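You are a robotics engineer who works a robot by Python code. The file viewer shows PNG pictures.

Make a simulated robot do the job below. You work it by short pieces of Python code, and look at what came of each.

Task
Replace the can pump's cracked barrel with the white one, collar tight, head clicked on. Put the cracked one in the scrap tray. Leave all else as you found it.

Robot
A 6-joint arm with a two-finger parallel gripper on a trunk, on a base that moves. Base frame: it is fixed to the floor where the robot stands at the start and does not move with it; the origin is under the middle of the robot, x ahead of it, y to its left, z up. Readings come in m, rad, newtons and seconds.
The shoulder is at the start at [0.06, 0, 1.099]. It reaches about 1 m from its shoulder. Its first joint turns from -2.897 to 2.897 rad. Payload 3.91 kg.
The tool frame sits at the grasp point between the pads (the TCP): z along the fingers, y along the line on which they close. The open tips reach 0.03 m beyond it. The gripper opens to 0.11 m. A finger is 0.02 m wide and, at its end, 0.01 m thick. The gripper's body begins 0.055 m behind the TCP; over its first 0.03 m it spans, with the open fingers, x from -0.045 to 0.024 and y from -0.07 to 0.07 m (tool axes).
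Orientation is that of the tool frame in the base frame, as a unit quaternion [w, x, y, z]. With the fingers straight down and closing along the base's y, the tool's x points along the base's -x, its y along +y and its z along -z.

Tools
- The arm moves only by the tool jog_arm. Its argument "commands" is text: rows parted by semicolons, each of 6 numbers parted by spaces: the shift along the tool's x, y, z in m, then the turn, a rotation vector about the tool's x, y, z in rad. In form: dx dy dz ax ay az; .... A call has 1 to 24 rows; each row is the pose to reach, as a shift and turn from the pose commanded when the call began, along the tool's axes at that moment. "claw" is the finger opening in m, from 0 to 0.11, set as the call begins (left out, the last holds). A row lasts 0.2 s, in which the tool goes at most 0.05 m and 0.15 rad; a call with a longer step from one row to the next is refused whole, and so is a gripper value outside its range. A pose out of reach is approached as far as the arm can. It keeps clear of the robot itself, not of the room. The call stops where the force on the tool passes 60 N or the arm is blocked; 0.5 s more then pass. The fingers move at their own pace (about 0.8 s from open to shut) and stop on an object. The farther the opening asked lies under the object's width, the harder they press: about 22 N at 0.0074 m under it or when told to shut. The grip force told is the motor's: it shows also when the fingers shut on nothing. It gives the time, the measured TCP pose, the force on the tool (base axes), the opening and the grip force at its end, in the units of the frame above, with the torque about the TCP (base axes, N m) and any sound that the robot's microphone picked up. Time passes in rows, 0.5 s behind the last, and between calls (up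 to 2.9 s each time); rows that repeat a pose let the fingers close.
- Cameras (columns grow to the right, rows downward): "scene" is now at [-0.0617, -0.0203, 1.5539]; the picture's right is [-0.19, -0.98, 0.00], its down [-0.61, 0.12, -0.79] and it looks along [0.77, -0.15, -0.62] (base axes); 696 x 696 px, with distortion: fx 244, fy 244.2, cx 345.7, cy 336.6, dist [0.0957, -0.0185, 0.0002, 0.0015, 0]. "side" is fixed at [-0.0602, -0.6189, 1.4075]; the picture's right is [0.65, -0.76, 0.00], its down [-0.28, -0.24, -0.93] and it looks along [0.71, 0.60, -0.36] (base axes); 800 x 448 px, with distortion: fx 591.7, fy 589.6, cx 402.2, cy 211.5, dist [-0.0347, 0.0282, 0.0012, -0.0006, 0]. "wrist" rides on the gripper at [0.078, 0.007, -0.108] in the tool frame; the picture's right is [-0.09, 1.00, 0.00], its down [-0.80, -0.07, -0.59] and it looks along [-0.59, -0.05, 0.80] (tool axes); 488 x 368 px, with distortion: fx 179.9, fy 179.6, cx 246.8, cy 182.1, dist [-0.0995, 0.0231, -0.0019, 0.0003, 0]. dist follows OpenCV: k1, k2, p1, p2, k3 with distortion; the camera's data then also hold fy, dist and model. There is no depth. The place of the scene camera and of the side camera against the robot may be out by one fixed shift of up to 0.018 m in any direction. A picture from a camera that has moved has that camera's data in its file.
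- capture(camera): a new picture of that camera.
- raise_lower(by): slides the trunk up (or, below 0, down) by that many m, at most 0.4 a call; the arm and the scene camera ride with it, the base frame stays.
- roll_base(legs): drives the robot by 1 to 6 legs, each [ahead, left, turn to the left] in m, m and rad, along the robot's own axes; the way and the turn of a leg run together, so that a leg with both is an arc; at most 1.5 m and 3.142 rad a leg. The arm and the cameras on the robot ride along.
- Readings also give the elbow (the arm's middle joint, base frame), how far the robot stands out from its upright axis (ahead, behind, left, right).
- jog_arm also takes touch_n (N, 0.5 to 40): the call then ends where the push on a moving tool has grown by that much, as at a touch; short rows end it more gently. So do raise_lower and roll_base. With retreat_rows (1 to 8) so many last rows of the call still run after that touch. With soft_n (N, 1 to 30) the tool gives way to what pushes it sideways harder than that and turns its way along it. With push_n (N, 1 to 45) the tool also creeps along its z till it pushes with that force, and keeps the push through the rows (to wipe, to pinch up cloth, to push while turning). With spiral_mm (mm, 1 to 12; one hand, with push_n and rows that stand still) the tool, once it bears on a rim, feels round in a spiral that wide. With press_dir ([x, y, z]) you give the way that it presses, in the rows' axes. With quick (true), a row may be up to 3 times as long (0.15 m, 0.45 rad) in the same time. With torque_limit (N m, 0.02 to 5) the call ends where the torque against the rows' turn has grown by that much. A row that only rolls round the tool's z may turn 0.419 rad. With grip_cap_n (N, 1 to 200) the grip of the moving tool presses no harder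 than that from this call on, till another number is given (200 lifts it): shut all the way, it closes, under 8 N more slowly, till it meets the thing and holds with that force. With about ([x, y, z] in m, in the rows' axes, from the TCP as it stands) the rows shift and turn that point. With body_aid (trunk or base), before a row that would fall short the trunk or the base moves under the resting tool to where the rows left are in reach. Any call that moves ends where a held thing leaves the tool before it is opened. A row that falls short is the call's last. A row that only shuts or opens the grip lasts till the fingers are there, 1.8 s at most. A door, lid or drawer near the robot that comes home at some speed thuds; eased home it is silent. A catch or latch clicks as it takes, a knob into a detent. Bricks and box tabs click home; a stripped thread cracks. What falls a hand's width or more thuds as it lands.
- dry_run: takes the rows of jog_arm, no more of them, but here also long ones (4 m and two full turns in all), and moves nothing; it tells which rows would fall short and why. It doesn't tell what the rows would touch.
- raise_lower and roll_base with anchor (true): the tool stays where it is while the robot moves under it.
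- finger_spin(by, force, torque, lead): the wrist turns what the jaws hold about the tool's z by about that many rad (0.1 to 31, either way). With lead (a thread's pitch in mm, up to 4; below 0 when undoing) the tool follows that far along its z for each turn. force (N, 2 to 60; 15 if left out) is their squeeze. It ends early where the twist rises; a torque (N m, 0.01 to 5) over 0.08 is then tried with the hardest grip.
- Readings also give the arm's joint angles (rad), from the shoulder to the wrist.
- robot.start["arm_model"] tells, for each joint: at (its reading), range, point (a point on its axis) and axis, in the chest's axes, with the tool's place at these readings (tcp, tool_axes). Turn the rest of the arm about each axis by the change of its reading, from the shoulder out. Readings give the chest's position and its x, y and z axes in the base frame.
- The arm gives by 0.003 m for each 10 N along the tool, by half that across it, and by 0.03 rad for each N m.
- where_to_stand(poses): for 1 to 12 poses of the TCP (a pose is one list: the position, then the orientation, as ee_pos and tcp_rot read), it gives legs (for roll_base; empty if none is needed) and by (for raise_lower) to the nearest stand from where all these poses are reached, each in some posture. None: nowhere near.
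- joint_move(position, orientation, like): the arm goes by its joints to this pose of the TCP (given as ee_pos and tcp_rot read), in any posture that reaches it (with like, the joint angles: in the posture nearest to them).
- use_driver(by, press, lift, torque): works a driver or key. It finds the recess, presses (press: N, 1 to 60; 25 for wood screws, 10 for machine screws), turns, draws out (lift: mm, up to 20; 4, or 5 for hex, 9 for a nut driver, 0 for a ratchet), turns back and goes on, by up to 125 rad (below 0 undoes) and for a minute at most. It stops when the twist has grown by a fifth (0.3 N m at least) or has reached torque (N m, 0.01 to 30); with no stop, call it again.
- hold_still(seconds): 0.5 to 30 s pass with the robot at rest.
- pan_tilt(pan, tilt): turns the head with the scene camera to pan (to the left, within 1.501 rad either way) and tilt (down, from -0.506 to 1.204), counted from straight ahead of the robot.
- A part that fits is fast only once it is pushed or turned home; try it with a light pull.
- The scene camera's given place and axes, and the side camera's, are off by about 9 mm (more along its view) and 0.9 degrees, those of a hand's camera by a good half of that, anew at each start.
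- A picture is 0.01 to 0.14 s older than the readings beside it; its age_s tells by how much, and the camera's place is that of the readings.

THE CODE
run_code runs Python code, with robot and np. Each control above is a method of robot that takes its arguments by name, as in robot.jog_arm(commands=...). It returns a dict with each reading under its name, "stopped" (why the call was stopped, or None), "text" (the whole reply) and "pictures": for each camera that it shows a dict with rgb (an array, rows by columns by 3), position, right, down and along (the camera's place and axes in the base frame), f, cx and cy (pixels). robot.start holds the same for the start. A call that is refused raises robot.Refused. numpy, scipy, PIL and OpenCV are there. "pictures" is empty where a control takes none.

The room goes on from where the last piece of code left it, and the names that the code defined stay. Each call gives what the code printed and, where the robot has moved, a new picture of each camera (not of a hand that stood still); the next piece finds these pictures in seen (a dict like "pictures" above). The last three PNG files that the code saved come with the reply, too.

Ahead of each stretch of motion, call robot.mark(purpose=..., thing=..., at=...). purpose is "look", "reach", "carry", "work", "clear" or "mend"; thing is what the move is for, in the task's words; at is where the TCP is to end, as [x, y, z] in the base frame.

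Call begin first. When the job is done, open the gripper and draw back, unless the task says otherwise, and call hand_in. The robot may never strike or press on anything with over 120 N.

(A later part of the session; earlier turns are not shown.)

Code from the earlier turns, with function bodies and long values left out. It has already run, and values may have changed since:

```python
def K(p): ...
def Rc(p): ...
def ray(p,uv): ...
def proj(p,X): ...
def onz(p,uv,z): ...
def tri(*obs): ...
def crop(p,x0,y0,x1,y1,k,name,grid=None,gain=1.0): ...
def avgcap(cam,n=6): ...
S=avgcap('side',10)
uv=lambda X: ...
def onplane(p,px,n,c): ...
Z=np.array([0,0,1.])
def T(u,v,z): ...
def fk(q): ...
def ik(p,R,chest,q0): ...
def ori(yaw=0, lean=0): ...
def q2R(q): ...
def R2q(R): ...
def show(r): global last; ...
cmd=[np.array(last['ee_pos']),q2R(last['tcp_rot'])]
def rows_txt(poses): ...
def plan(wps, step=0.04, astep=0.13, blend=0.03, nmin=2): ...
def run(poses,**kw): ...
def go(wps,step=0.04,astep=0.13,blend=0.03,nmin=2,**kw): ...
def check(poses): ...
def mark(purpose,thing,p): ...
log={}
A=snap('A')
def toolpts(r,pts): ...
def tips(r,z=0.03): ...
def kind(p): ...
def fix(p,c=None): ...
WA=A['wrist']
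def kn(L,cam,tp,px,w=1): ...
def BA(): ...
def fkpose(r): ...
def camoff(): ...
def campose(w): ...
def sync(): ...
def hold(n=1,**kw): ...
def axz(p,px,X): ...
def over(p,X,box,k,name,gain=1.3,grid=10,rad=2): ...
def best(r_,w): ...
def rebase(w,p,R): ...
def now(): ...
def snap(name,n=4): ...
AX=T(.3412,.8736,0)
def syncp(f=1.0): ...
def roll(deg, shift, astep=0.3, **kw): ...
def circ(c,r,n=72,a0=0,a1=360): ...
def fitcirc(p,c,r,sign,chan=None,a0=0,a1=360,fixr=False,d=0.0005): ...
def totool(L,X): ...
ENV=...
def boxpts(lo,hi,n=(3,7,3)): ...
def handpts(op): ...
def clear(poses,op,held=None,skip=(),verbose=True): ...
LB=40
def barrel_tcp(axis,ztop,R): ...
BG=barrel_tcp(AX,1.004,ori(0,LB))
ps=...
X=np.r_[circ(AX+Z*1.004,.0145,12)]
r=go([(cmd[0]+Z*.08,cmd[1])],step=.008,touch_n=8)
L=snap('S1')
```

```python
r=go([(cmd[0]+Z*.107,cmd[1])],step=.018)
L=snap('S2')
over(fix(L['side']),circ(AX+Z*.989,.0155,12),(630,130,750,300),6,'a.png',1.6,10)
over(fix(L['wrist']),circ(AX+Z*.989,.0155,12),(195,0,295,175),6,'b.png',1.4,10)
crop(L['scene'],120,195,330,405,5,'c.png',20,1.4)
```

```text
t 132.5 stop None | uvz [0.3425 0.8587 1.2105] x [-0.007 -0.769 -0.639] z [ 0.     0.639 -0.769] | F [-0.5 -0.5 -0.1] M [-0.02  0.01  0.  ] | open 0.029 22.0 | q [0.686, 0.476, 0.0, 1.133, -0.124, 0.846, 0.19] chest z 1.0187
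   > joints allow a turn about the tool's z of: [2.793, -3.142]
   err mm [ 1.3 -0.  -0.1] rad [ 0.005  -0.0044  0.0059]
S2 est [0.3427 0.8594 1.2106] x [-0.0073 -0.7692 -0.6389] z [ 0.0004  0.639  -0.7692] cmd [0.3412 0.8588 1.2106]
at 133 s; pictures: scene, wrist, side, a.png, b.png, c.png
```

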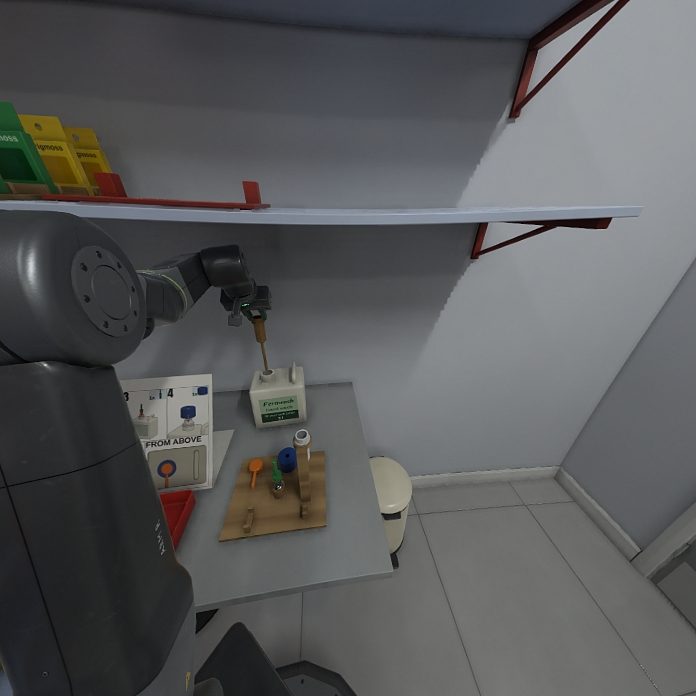

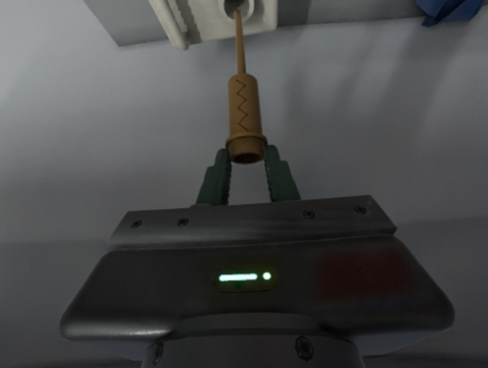

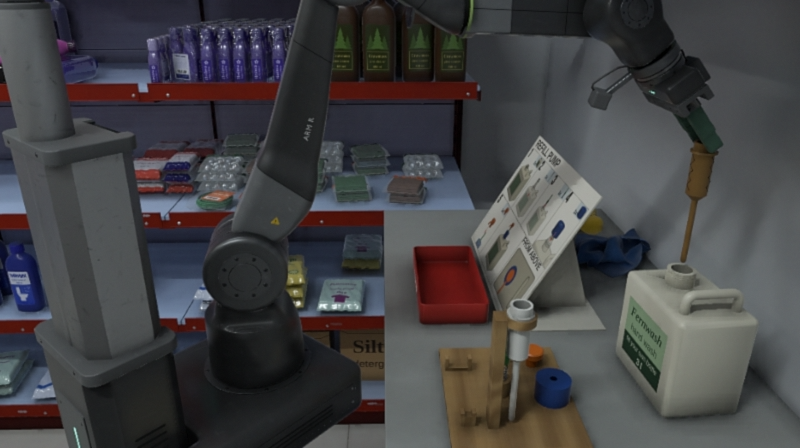

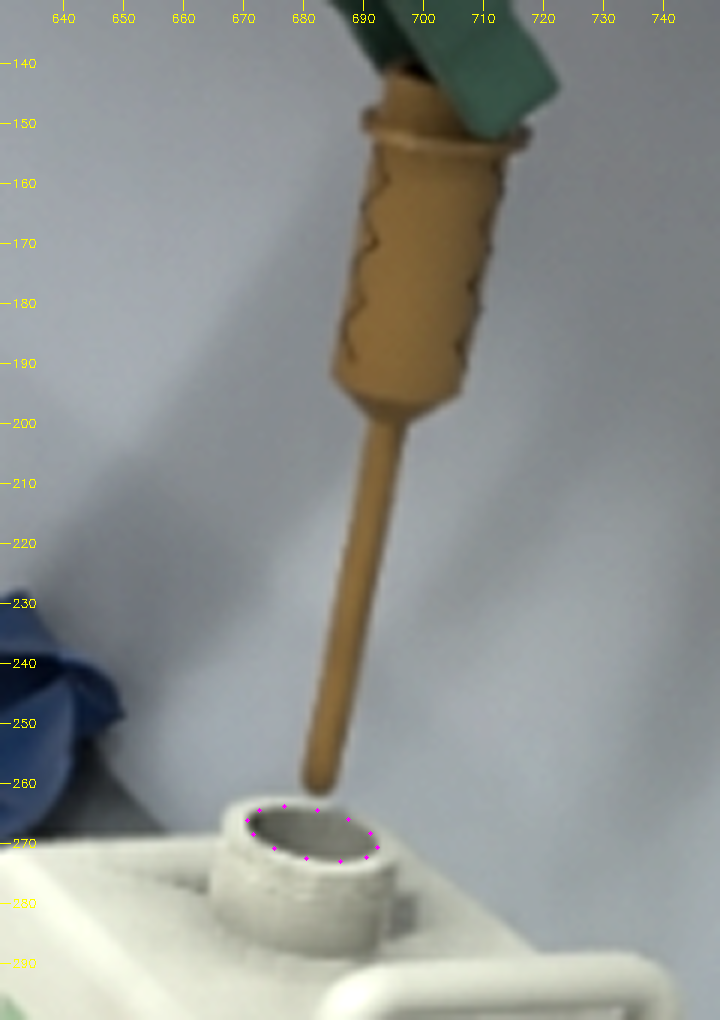

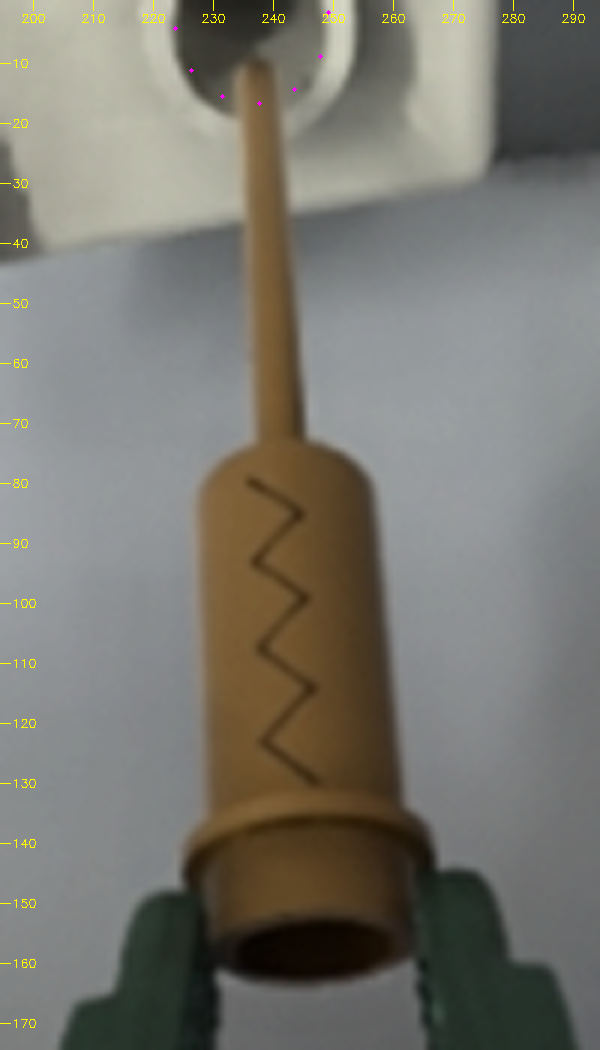

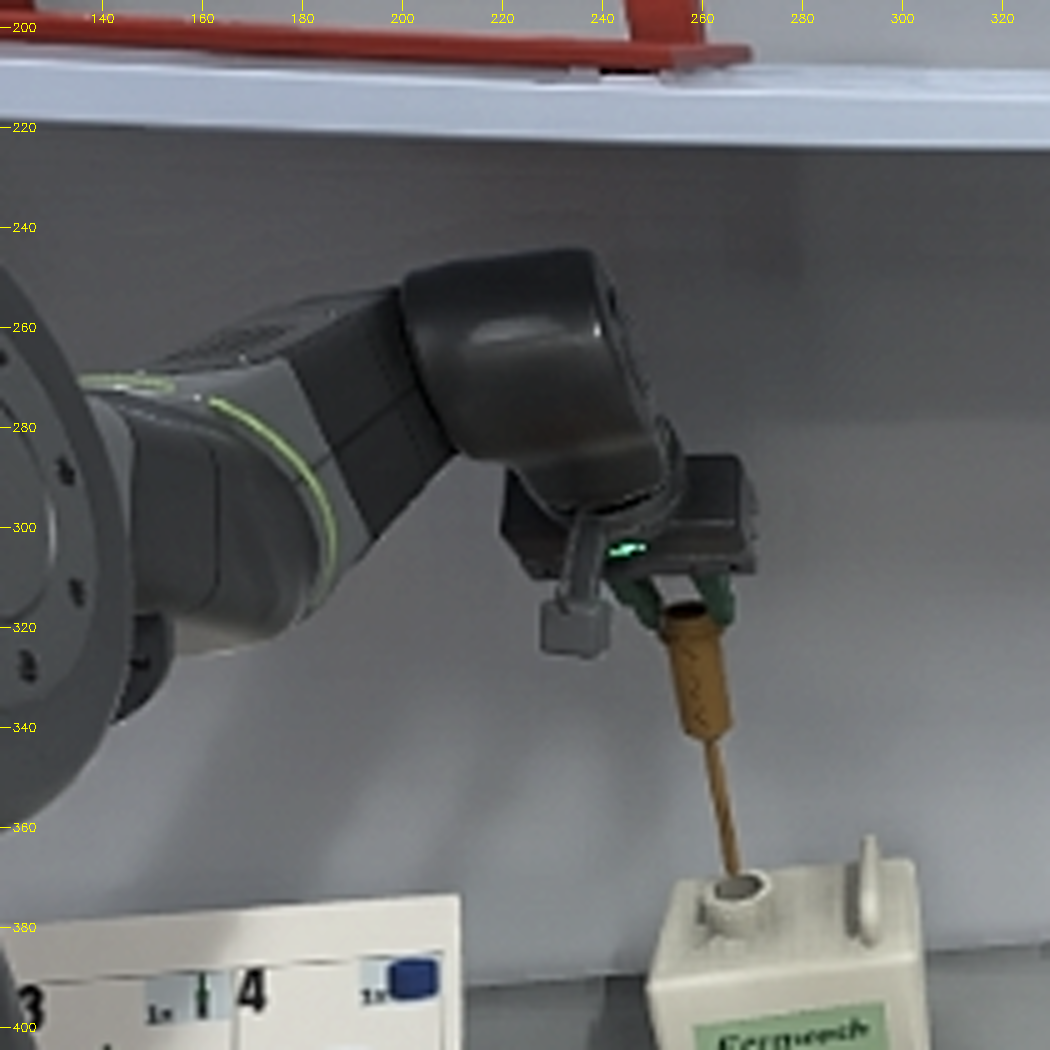

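```python
Xt,e=tri((fix(L['side']),(682.5,260.6)),(fix(L['wrist']),(236.7,11.8)));print(uv(Xt),e)
BT=totool(log['oldgrip'],AX+Z*1.004);TIP=totool(L,Xt);print(BT,TIP,np.linalg.norm(TIP-BT))
for z_ in (.836,.844): print(z_,'rim wristA',[uv(onz(fix(WA),p,z_))[:2] for p in [(301,90),(421,85),(360,55.5),(350,119.5)]],'scene',[uv(onz(fix(A['scene']),p,z_))[:2] for p in [(179,523),(40,541),(90,567),(130,496.5)]],'side',[uv(onz(fix(S),p,z_))[:2] for p in [(455,303.5),(443,245.5)]])
held=(np.linspace(BT,TIP,12),np.r_[[.018]*2,[.015]*4,[.005]*6])
def bp(u,v,z,yaw,lean): R=ori(yaw,lean);return (T(u,v,z)-R@BT,R)
w1=[bp(.343,.80,1.194,0,38),bp(.375,.66,1.15,-35,22),bp(.43,.56,1.07,-75,-5),bp(.50,.543,.97,-90,-32),bp(.533,.543,.895,-90,-43),bp(.533,.543,.862,-90,-43)]
ps=plan(w1,step=.04,astep=.125);print(len(ps));clear(ps,.029,held)
clear([bp(.533,.543,z_,-90,-43) for z_ in(.845,.83)],.045,held)
```

```text
[0.3411 0.8738 1.003 ] [0.0011, 0.0011]
[ 0.0013 -0.0006  0.0243] [ 0.1216 -0.0008  0.1688] 0.1879798755180794
0.836 rim wristA [array([0.4872, 0.541 ]), array([0.7605, 0.5427]), array([0.6033, 0.4815]), array([0.6115, 0.6127])] scene [array([0.4905, 0.5371]), array([0.7558, 0.5449]), array([0.6223, 0.4836]), array([0.633 , 0.6141])] side [array([0.5041, 0.5457]), array([0.7636, 0.5466])]
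0.844 rim wristA [array([0.485 , 0.5396]), array([0.753 , 0.5413]), array([0.5988, 0.4813]), array([0.6069, 0.61  ])] scene [array([0.4864, 0.5327]), array([0.7485, 0.5404]), array([0.6165, 0.4798]), array([0.6272, 0.6087])] side [array([0.4905, 0.5439]), array([0.7463, 0.5448])]
23
[0.342 0.844 1.211] [ 0.68  0.44  1.18 -0.13  0.84  0.21]  hand-shelf 129 | wrist-shelf 29 | fore-shelf 33 | elbow-shelf 194 | held-can 40
[0.343 0.812 1.213] [ 0.67  0.37  1.27 -0.14  0.84  0.22]  hand-shelf 127 | wrist-shelf 26 | fore-shelf 29 | elbow-shelf 223 | held-can 41
[0.346 0.778 1.211] [ 0.64  0.3   1.35 -0.18  0.86  0.32]  hand-shelf 128 | wrist-shelf 25 | fore-shelf 27 | elbow-shelf 250 | held-can 48
[0.353 0.753 1.204] [ 0.6   0.27  1.41 -0.26  0.91  0.5 ]  hand-shelf 134 | wrist-shelf 25 | fore-shelf 30 | elbow-shelf 264 | held-can 70
[0.36  0.728 1.196] [ 0.56  0.25  1.45 -0.31  0.98  0.67]  hand-card9 129 | wrist-shelf 24 | fore-shelf 32 | elbow-shelf 276 | held-card6 87
[0.366 0.703 1.188] [ 0.51  0.22  1.49 -0.34  1.06  0.82]  hand-card9 126 | wrist-shelf 25 | fore-shelf 34 | elbow-shelf 285 | held-card5 81
[0.373 0.679 1.181] [ 0.47  0.21  1.52 -0.35  1.14  0.97]  hand-card9 128 | wrist-shelf 28 | fore-shelf 39 | elbow-shelf 293 | held-card5 84
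[0.38  0.656 1.172] [ 0.44  0.19  1.54 -0.34  1.21  1.1 ]  hand-card9 134 | wrist-shelf 33 | fore-shelf 45 | elbow-shelf 298 | held-card4 90
[0.387 0.64  1.161] [ 0.42  0.19  1.56 -0.29  1.25  1.2 ]  hand-card9 135 | wrist-shelf 41 | fore-shelf 52 | elbow-shelf 300 | held-card3 95
[0.394 0.627 1.15 ] [ 0.42  0.19  1.57 -0.23  1.27  1.29]  hand-card9 137 | wrist-shelf 50 | fore-shelf 60 | elbow-shelf 300 | held-card3 101
[0.401 0.613 1.138] [ 0.42  0.19  1.58 -0.17  1.29  1.38]  hand-card8 140 | wrist-shelf 61 | fore-shelf 69 | elbow-shelf 301 | held-trayA 102
[0.408 0.599 1.126] [ 0.42  0.19  1.6  -0.1   1.3   1.47]  hand-card8 144 | wrist-shelf 73 | fore-shelf 80 | elbow-shelf 302 | held-trayA 96
[0.415 0.585 1.114] [ 0.42  0.18  1.63 -0.03  1.3   1.55]  hand-card7 148 | wrist-shelf 86 | fore-shelf 91 | elbow-shelf 304 | held-trayA 94
[0.422 0.571 1.103] [0.43 0.18 1.66 0.04 1.29 1.63]  hand-card9 151 | wrist-shelf 101 | fore-shelf 104 | elbow-shelf 306 | held-trayA 96
[0.431 0.561 1.086] [0.44 0.18 1.69 0.12 1.25 1.68]  hand-card9 148 | wrist-shelf 117 | fore-shelf 123 | elbow-shelf 305 | held-trayC 94
[0.444 0.556 1.063] [0.46 0.19 1.73 0.24 1.17 1.67]  hand-card8 139 | wrist-shelf 140 | fore-shelf 149 | elbow-shelf 298 | held-trayC 88
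[0.458 0.552 1.039] [0.49 0.22 1.78 0.37 1.08 1.63]  hand-card7 129 | wrist-shelf 166 | fore-shelf 174 | elbow-shelf 287 | held-trayC 84
[0.472 0.548 1.015] [0.51 0.26 1.82 0.52 0.99 1.56]  hand-card6 118 | wrist-card7 169 | fore-shelf 198 | elbow-shelf 271 | held-trayC 83
[0.485 0.545 0.989] [0.54 0.32 1.86 0.68 0.92 1.44]  hand-card5 105 | wrist-stand 152 | fore-stand 180 | elbow-shelf 247 | held-trayC 81
[0.499 0.544 0.954] [0.57 0.42 1.89 0.87 0.86 1.24]  hand-trayA 80 | wrist-stand 121 | fore-stand 145 | elbow-shelf 207 | held-trayB 55
[0.512 0.544 0.916] [0.6  0.54 1.9  1.05 0.84 1.01]  hand-trayA 47 | wrist-stand 98 | fore-stand 116 | elbow-shelf 159 | held-trayB 28
[0.515 0.544 0.89 ] [0.62 0.63 1.9  1.14 0.82 0.89]  hand-trayA 29 | wrist-plunger 86 | fore-plunger 94 | elbow-shelf 130 | held-trayB 11
[0.515 0.544 0.879] [0.62 0.66 1.9  1.17 0.81 0.84]  hand-trayA 21 | wrist-plunger 79 | fore-plunger 85 | elbow-shelf 120 | held-trayB 10
every row is in reach
[0.515 0.544 0.862] [0.63 0.71 1.89 1.21 0.79 0.78]  hand-trayA 10 | wrist-trayA 68 | fore-plunger 73 | elbow-shelf 107 | held-trayA 10
[0.515 0.544 0.847] [0.64 0.75 1.89 1.24 0.78 0.72]  hand-trayA 2 | wrist-trayA 54 | fore-plunger 63 | elbow-shelf 97 | held-table 1
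every row is in reach
at 133 s; pictures: scene, wrist, side
```

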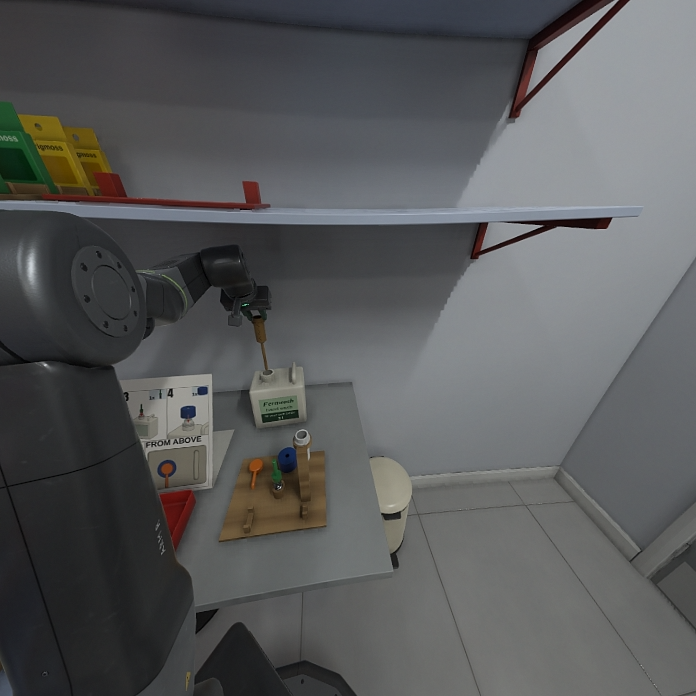

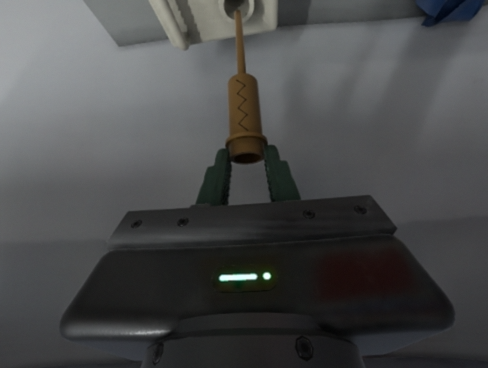

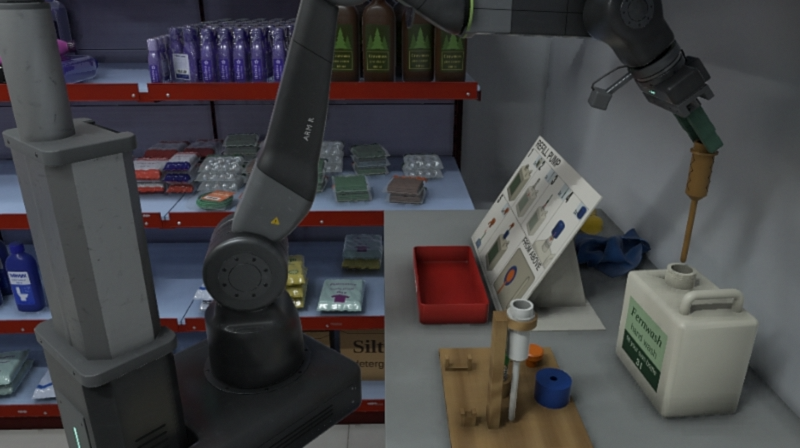

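```python
ENV.update(trayA=([.484,.476,.8],[.494,.612,.844]),trayB=([.741,.476,.8],[.752,.612,.844]))
w1=[bp(.343,.80,1.189,0,38),bp(.375,.66,1.135,-35,22),bp(.43,.56,1.06,-75,-5),bp(.50,.542,.97,-90,-32),bp(.536,.542,.895,-90,-42),bp(.536,.542,.858,-90,-42)]
ps=plan(w1,step=.04,astep=.125)
mark('carry','cracked barrel',bp(.536,.542,.833,-90,-42)[0])
r=run(ps)
L=snap('T1')
X=toolpts(L['r'],[BT,TIP]);print([uv(x) for x in X])
over(fix(L['side']),X,(395,210,535,350),7,'a.png',1.6,10)
over(fix(L['wrist']),X,(135,0,355,220),4,'b.png',1.4,20)
```

```text
t 137.7 stop None | uvz [0.5153 0.5398 0.8753] x [ 0.748 -0.002  0.664] z [ 0.664 -0.004 -0.748] | F [-1.6 -0.2 -0.3] M [-0.02 -0.03  0.01] | open 0.029 22.3 | q [0.607, 0.661, 0.0, 1.899, 1.15, 0.787, 0.859] chest z 1.0187
   > joints allow a turn about the tool's z of: [2.094, -3.84]
   err mm [-3.4 -2.8  0.1] rad [ 0.0019 -0.0067  0.0043]
T1 est [0.5146 0.541  0.8746] x [ 0.7476 -0.002   0.6641] z [ 0.6641 -0.0043 -0.7476] cmd [0.5187 0.5426 0.8752]
[array([0.5317, 0.5403, 0.8573]), array([0.7176, 0.5393, 0.8291])]
at 138 s; pictures: scene, wrist, side, a.png, b.png
```

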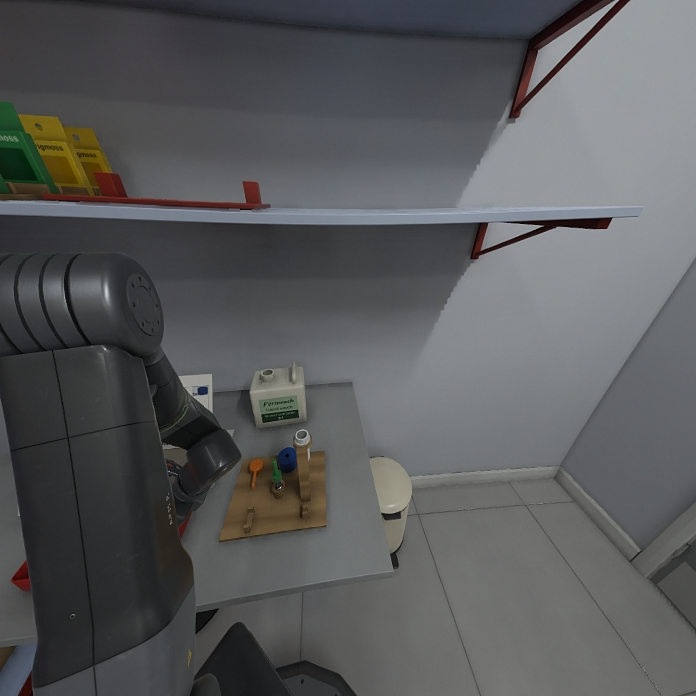

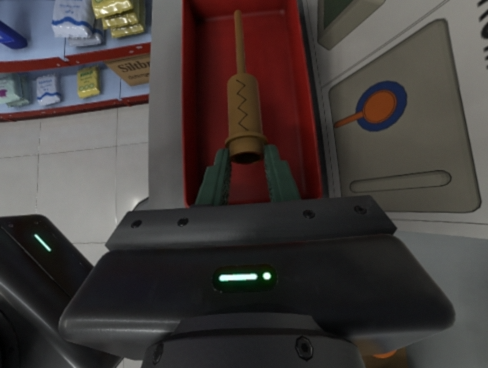

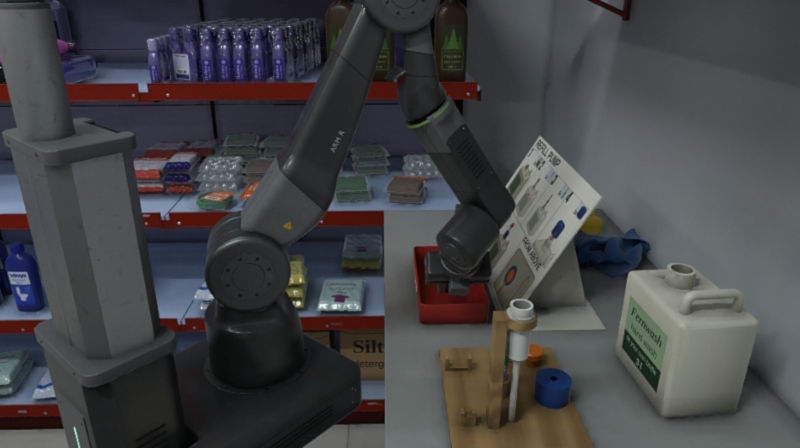

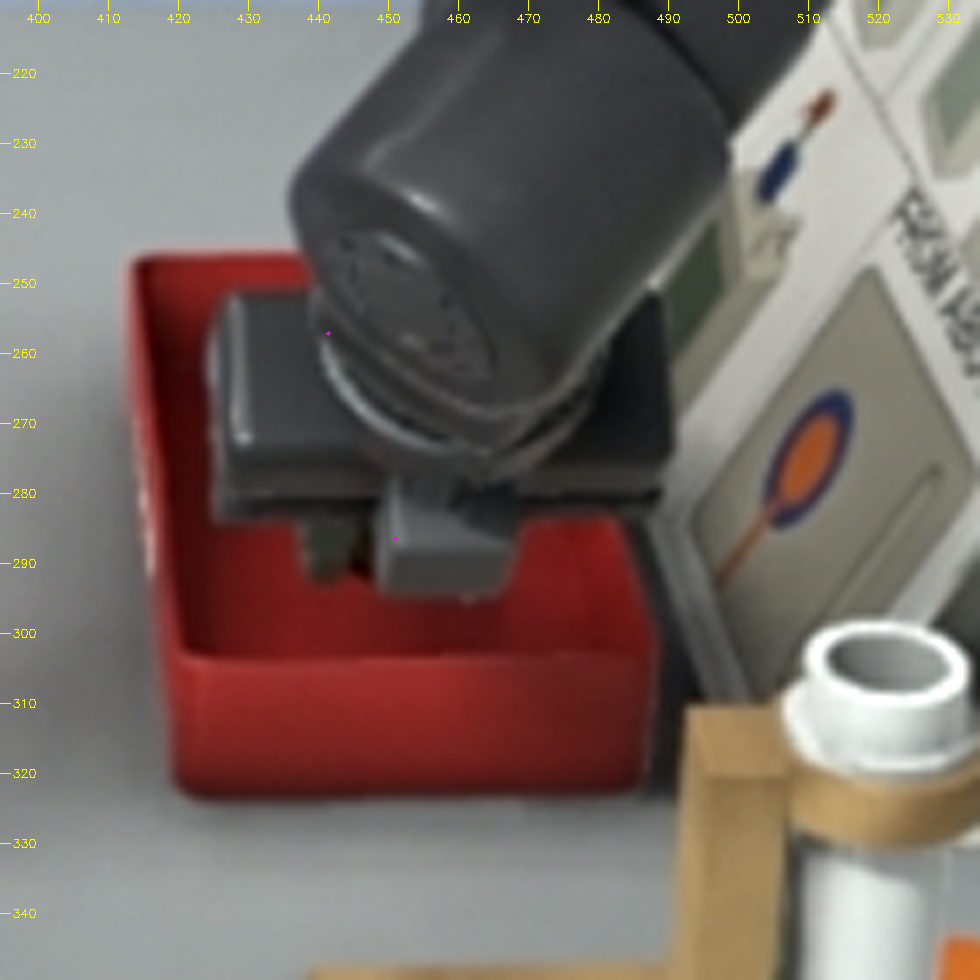

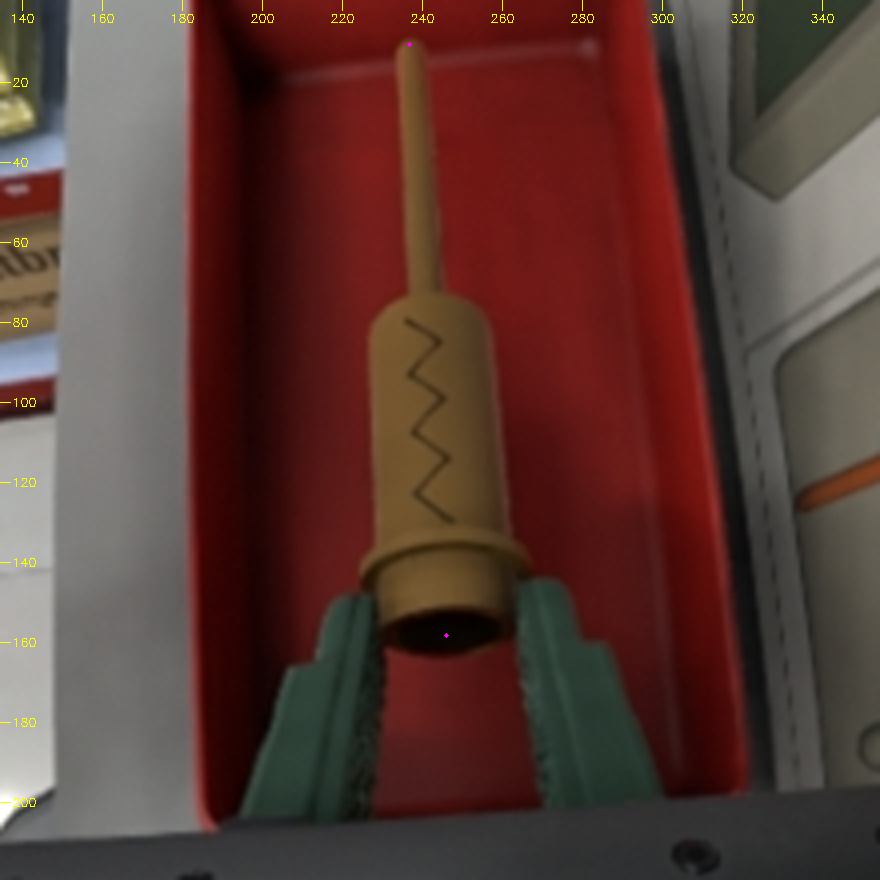

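```python
print('floor end',uv(onz(fix(L['wrist']),(245,14.3),.803)))
syncp()
fin=bp(.541,.542,.827,-90,-43.5)
clear([fin],.042,held)
r=go([fin],step=.006,touch_n=3)
L=snap('T2');print([uv(x) for x in toolpts(L['r'],[BT,TIP])])
if toolpts(L['r'],[BT])[0][2]<.835:
    mark('clear','cracked barrel',cmd[0]+T(-.02,0,.08))
    r=hold(1,claw=0.046)
    L=snap('T3')
crop(L['side'],395,210,535,350,7,'a.png',10,1.6)
crop(L['wrist'],135,0,355,220,4,'b.png',20,1.4)
```

```text
floor end [0.7422 0.5488 0.803 ]
[0.523 0.543 0.844] [0.62 0.77 1.89 1.27 0.78 0.71]  hand-trayA 11 | wrist-trayA 46 | fore-plunger 66 | elbow-shelf 96 | held-table 0
every row is in reach
t 139.8 stop None | uvz [0.5251 0.542  0.8436] x [ 0.723 -0.001  0.691] z [ 0.691 -0.002 -0.723] | F [0.6 0.  0.2] M [0.03 0.08 0.  ] | open 0.029 21.6 | q [0.616, 0.77, 0.0, 1.88, 1.265, 0.784, 0.712] chest z 1.0187
   > joints allow a turn about the tool's z of: [2.269, -3.665]
   err mm [ 1.8 -0.6 -0.1] rad [0.0003 0.0031 0.0023]
T2 est [0.5246 0.543  0.8435] x [ 0.7232 -0.0015  0.6906] z [ 0.6906 -0.0018 -0.7232] cmd [0.5233 0.5426 0.8437]
[array([0.5424, 0.5424, 0.8268]), array([0.7292, 0.5418, 0.8053])]
t 140.7 stop None | uvz [0.5253 0.5419 0.8434] x [ 0.723 -0.003  0.691] z [ 0.691 -0.004 -0.723] | F [ 1.3 -0.2 -0.7] M [-0.   -0.01  0.  ] | open 0.0458 0.1 | q [0.616, 0.771, 0.0, 1.88, 1.265, 0.785, 0.712] chest z 1.0187
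   > mean force: [0.03, -0.18, 0.0]
   > joints allow a turn about the tool's z of: [2.269, -3.665]
   err mm [ 2.  -0.7 -0.3] rad [0.0013 0.0035 0.0048]
T3 est [0.5248 0.5429 0.8433] x [ 0.723  -0.0025  0.6909] z [ 0.6909 -0.0043 -0.723 ] cmd [0.5233 0.5426 0.8437]
at 141 s; pictures: scene, wrist, side, a.png, b.png
```

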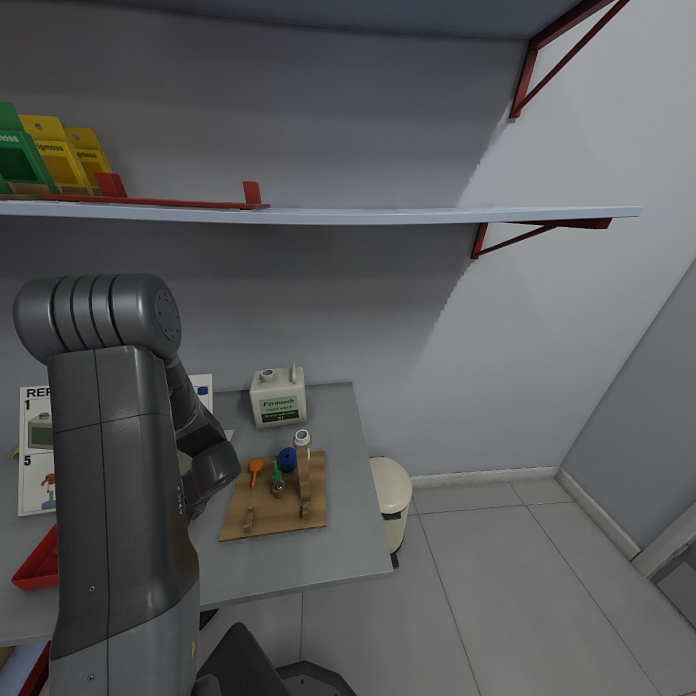

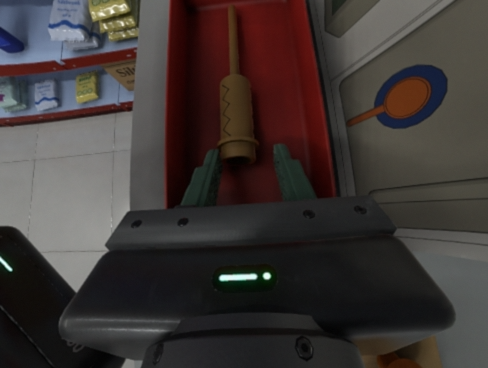

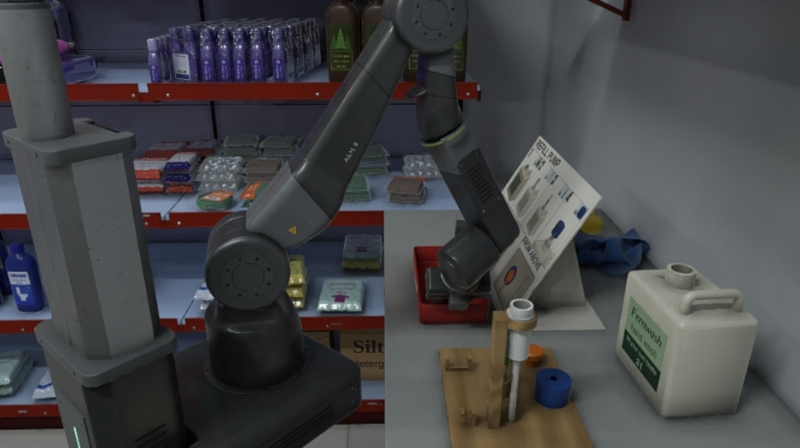

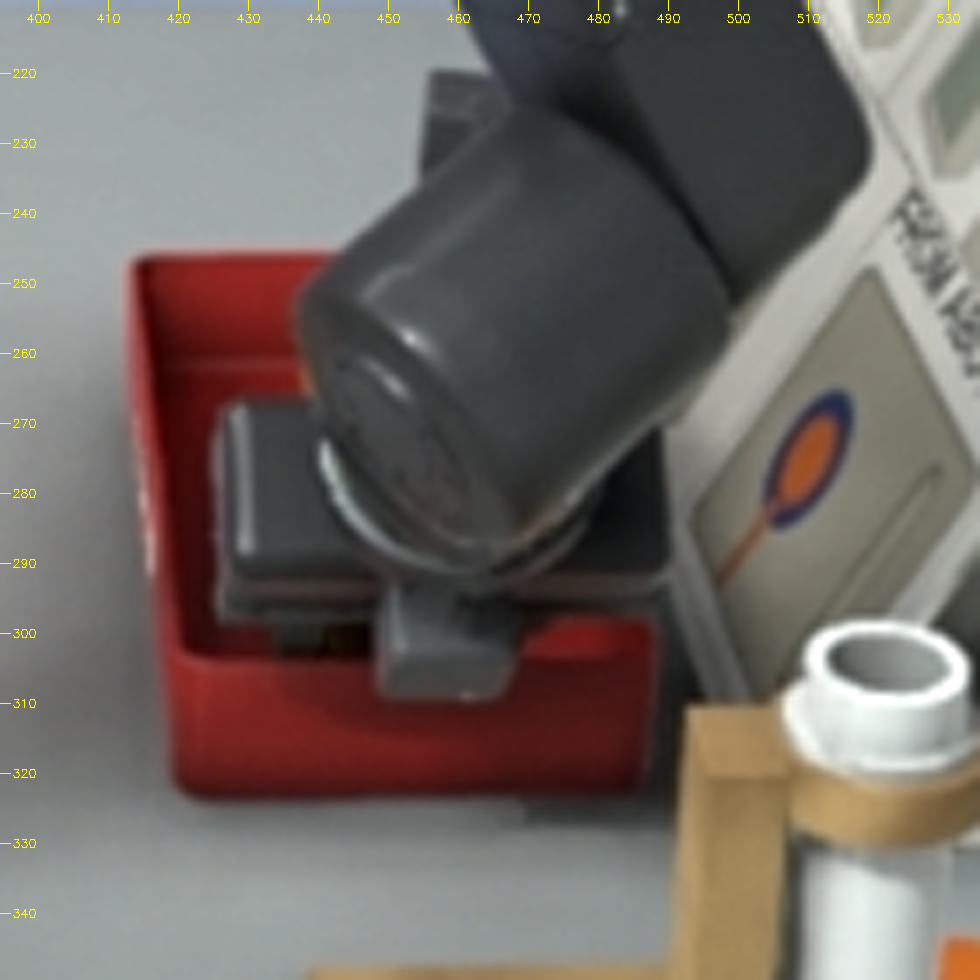

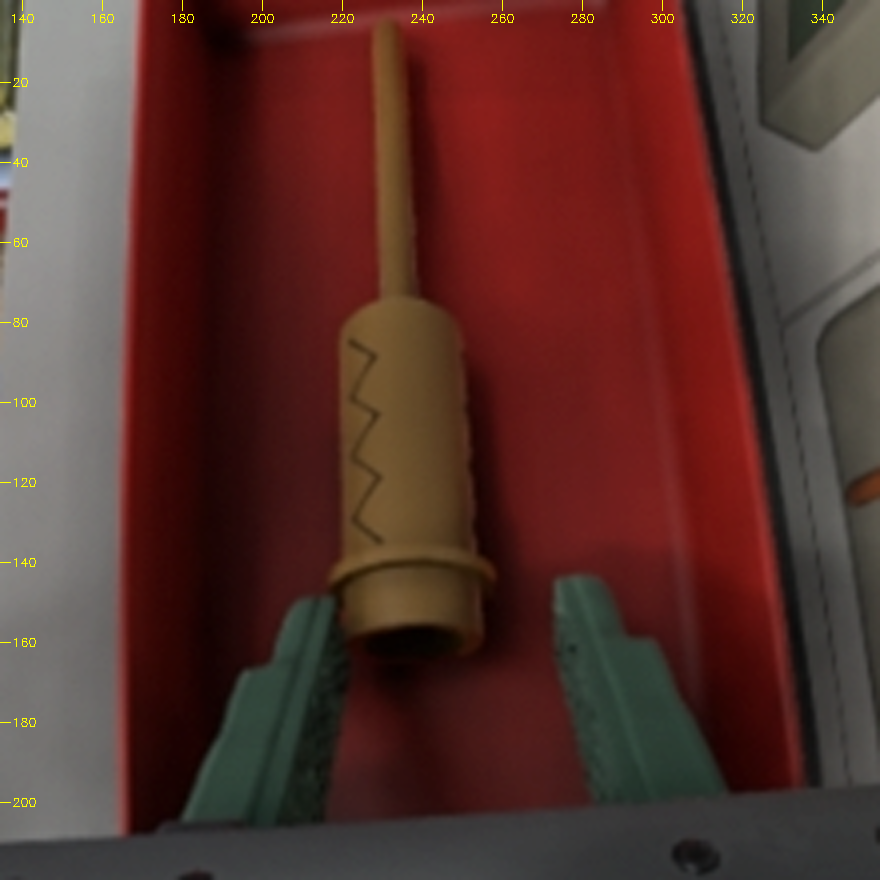

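```python
Ln=log['S2']
c1,r1,q1=fitcirc(Ln['side'],T(.214,.5955,1.004),.0115,-1,d=.001);print(uv(c1),r1,q1)
c2,r2,q2=fitcirc(Ln['scene'],T(.214,.5955,1.004),.0115,-1,d=.001);print(uv(c2),r2,q2)
Xw,e=tri((fix(Ln['side']),proj(fix(Ln['side']),c1)[0]),(fix(Ln['scene']),proj(fix(Ln['scene']),c2)[0]));print(uv(Xw),e)
WBAR=Xw*[1,1,0]
Rw=ori(-8,LB);WG=barrel_tcp(WBAR,1.004,Rw)
ps=plan([(cmd[0]+T(-.012,-.002,.06),cmd[1]),(T(.44,.55,1.0),ori(-72,-22)),(T(.30,.565,1.075),ori(-30,20)),(WG+T(.004,-.008,.04),Rw),(WG+T(0,-.004,.016),Rw)],step=.04,astep=.13)
print(len(ps));clear(ps,.05)
```

```text
[0.2142 0.5953 1.004 ] 0.011292328717648313 6.353143908152761
[0.2139 0.5944 1.004 ] 0.011304656837394783 6.319068736854924
[0.214  0.595  1.0038] [0.0003, 0.0003]
20
[0.52  0.542 0.858] [0.62 0.72 1.89 1.23 0.79 0.75]  hand-trayC 15 | wrist-trayA 60 | fore-plunger 72 | elbow-shelf 104
[0.514 0.541 0.888] [0.62 0.63 1.9  1.15 0.82 0.87]  hand-trayC 27 | wrist-plunger 84 | fore-plunger 91 | elbow-shelf 128
[0.5   0.542 0.919] [0.62 0.53 1.89 0.98 0.86 1.02]  hand-trayA 47 | wrist-stand 92 | fore-stand 113 | elbow-shelf 162
[0.481 0.545 0.944] [0.6  0.45 1.86 0.79 0.91 1.15]  hand-trayA 69 | wrist-stand 109 | fore-stand 135 | elbow-shelf 193
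[0.463 0.547 0.969] [0.58 0.38 1.83 0.61 0.99 1.24]  hand-card5 90 | wrist-plunger 131 | fore-stand 161 | elbow-shelf 219
[0.444 0.549 0.993] [0.57 0.33 1.8  0.47 1.06 1.29]  hand-card6 103 | wrist-stand 149 | fore-stand 187 | elbow-shelf 240
[0.426 0.551 1.007] [0.57 0.29 1.8  0.36 1.09 1.28]  hand-card4 113 | wrist-stand 154 | fore-shelf 187 | elbow-shelf 255
[0.409 0.553 1.017] [0.56 0.26 1.81 0.26 1.09 1.24]  hand-plunger 118 | wrist-stand 155 | fore-shelf 182 | elbow-shelf 269
[0.392 0.555 1.026] [0.56 0.23 1.82 0.16 1.07 1.2 ]  hand-plunger 104 | wrist-stand 157 | fore-shelf 178 | elbow-shelf 283
[0.374 0.557 1.035] [0.56 0.2  1.84 0.07 1.06 1.16]  hand-plunger 95 | wrist-stand 159 | fore-shelf 173 | elbow-shelf 297
[0.357 0.559 1.045] [ 0.56  0.16  1.87 -0.02  1.03  1.11]  hand-stand 91 | wrist-stand 161 | fore-shelf 170 | elbow-shelf 311
[0.339 0.561 1.054] [ 0.57  0.13  1.89 -0.11  1.    1.06]  hand-stand 75 | wrist-shelf 162 | fore-shelf 167 | elbow-shelf 325
[0.322 0.563 1.063] [ 0.58  0.09  1.92 -0.2   0.96  1.  ]  hand-stand 65 | wrist-shelf 160 | fore-shelf 167 | elbow-shelf 339
[0.304 0.564 1.071] [ 0.6   0.06  1.96 -0.28  0.9   0.94]  hand-stand 62 | wrist-shelf 162 | fore-shelf 170 | elbow-shelf 354
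[0.286 0.566 1.073] [ 0.65  0.03  2.01 -0.34  0.78  0.84]  hand-stand 54 | wrist-stand 156 | fore-shelf 183 | elbow-shelf 366
[0.266 0.568 1.07 ] [ 0.73  0.01  2.07 -0.35  0.64  0.71]  hand-stand 49 | wrist-stand 144 | fore-shelf 201 | elbow-shelf 375
[0.246 0.57  1.067] [ 0.82  0.    2.11 -0.32  0.48  0.53]  hand-stand 47 | wrist-stand 134 | fore-shelf 220 | elbow-shelf 379
[0.228 0.572 1.062] [ 0.91  0.01  2.13 -0.18  0.35  0.25]  hand-stand 42 | wrist-stand 124 | fore-stand 212 | elbow-shelf 374
[0.218 0.575 1.05 ] [ 0.96  0.05  2.13 -0.04  0.27  0.05]  hand-stand 31 | wrist-stand 110 | fore-stand 199 | elbow-shelf 360
[0.216 0.576 1.039] [ 0.97  0.08  2.14 -0.03  0.23  0.04]  hand-stand 20 | wrist-stand 100 | fore-stand 188 | elbow-shelf 347
every row is in reach
at 141 s; pictures: scene, wrist, side
```

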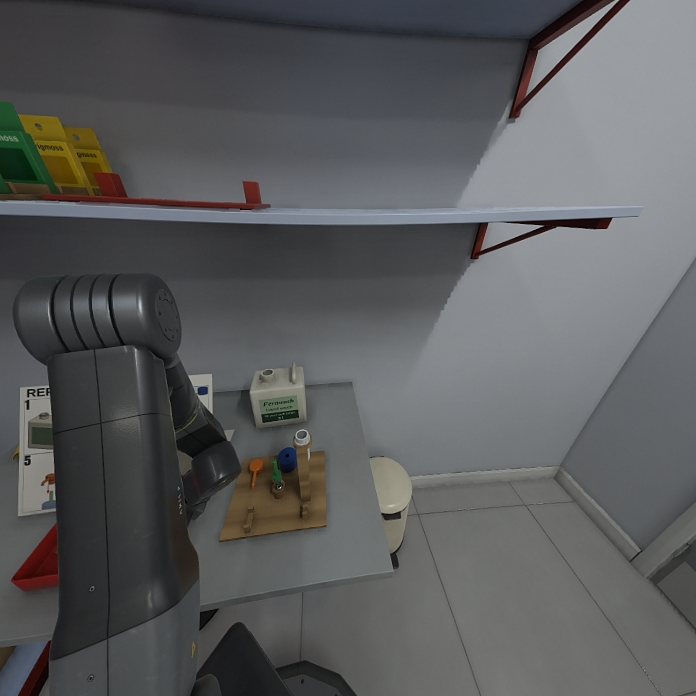

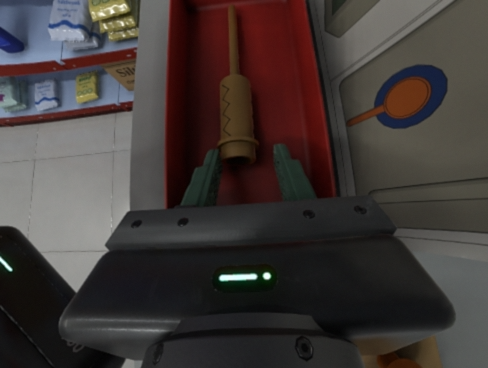

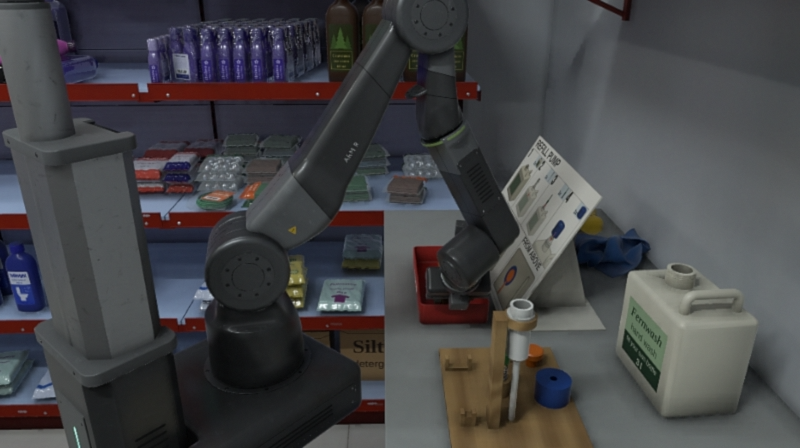

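```python
mark('reach','white barrel',WG)
r=run(ps,claw=0.05)
L=snap('U1')
X=np.r_[circ(WBAR+Z*1.004,.0145,12)]
over(fix(L['side']),np.r_[tips(L['r'])[:10],X],(465,230,575,350),8,'a.png',1.4,10)
over(fix(L['wrist']),np.r_[tips(L['r']),X],(195,95,295,195),9,'b.png',1.1,10)
```

```text
t 145.7 stop None | uvz [0.2198 0.5783 1.0389] x [ 0.096 -0.759 -0.644] z [-0.089  0.638 -0.765] | F [0.7 0.5 0.3] M [-0.03 -0.01  0.02] | open 0.0503 0.0 | q [0.949, 0.086, 0.0, 2.142, -0.072, 0.218, 0.079] chest z 1.0208
   > joints allow a turn about the tool's z of: [2.967, -3.142]
   err mm [ 3.7  2.1 -0.3] rad [-0.0007 -0.0064  0.0088]
U1 est [0.2195 0.5782 1.0393] x [ 0.0958 -0.759  -0.6439] z [-0.0887  0.6378 -0.765 ] cmd [0.2161 0.5763 1.0392]
at 146 s; pictures: scene, wrist, side, a.png, b.png
```

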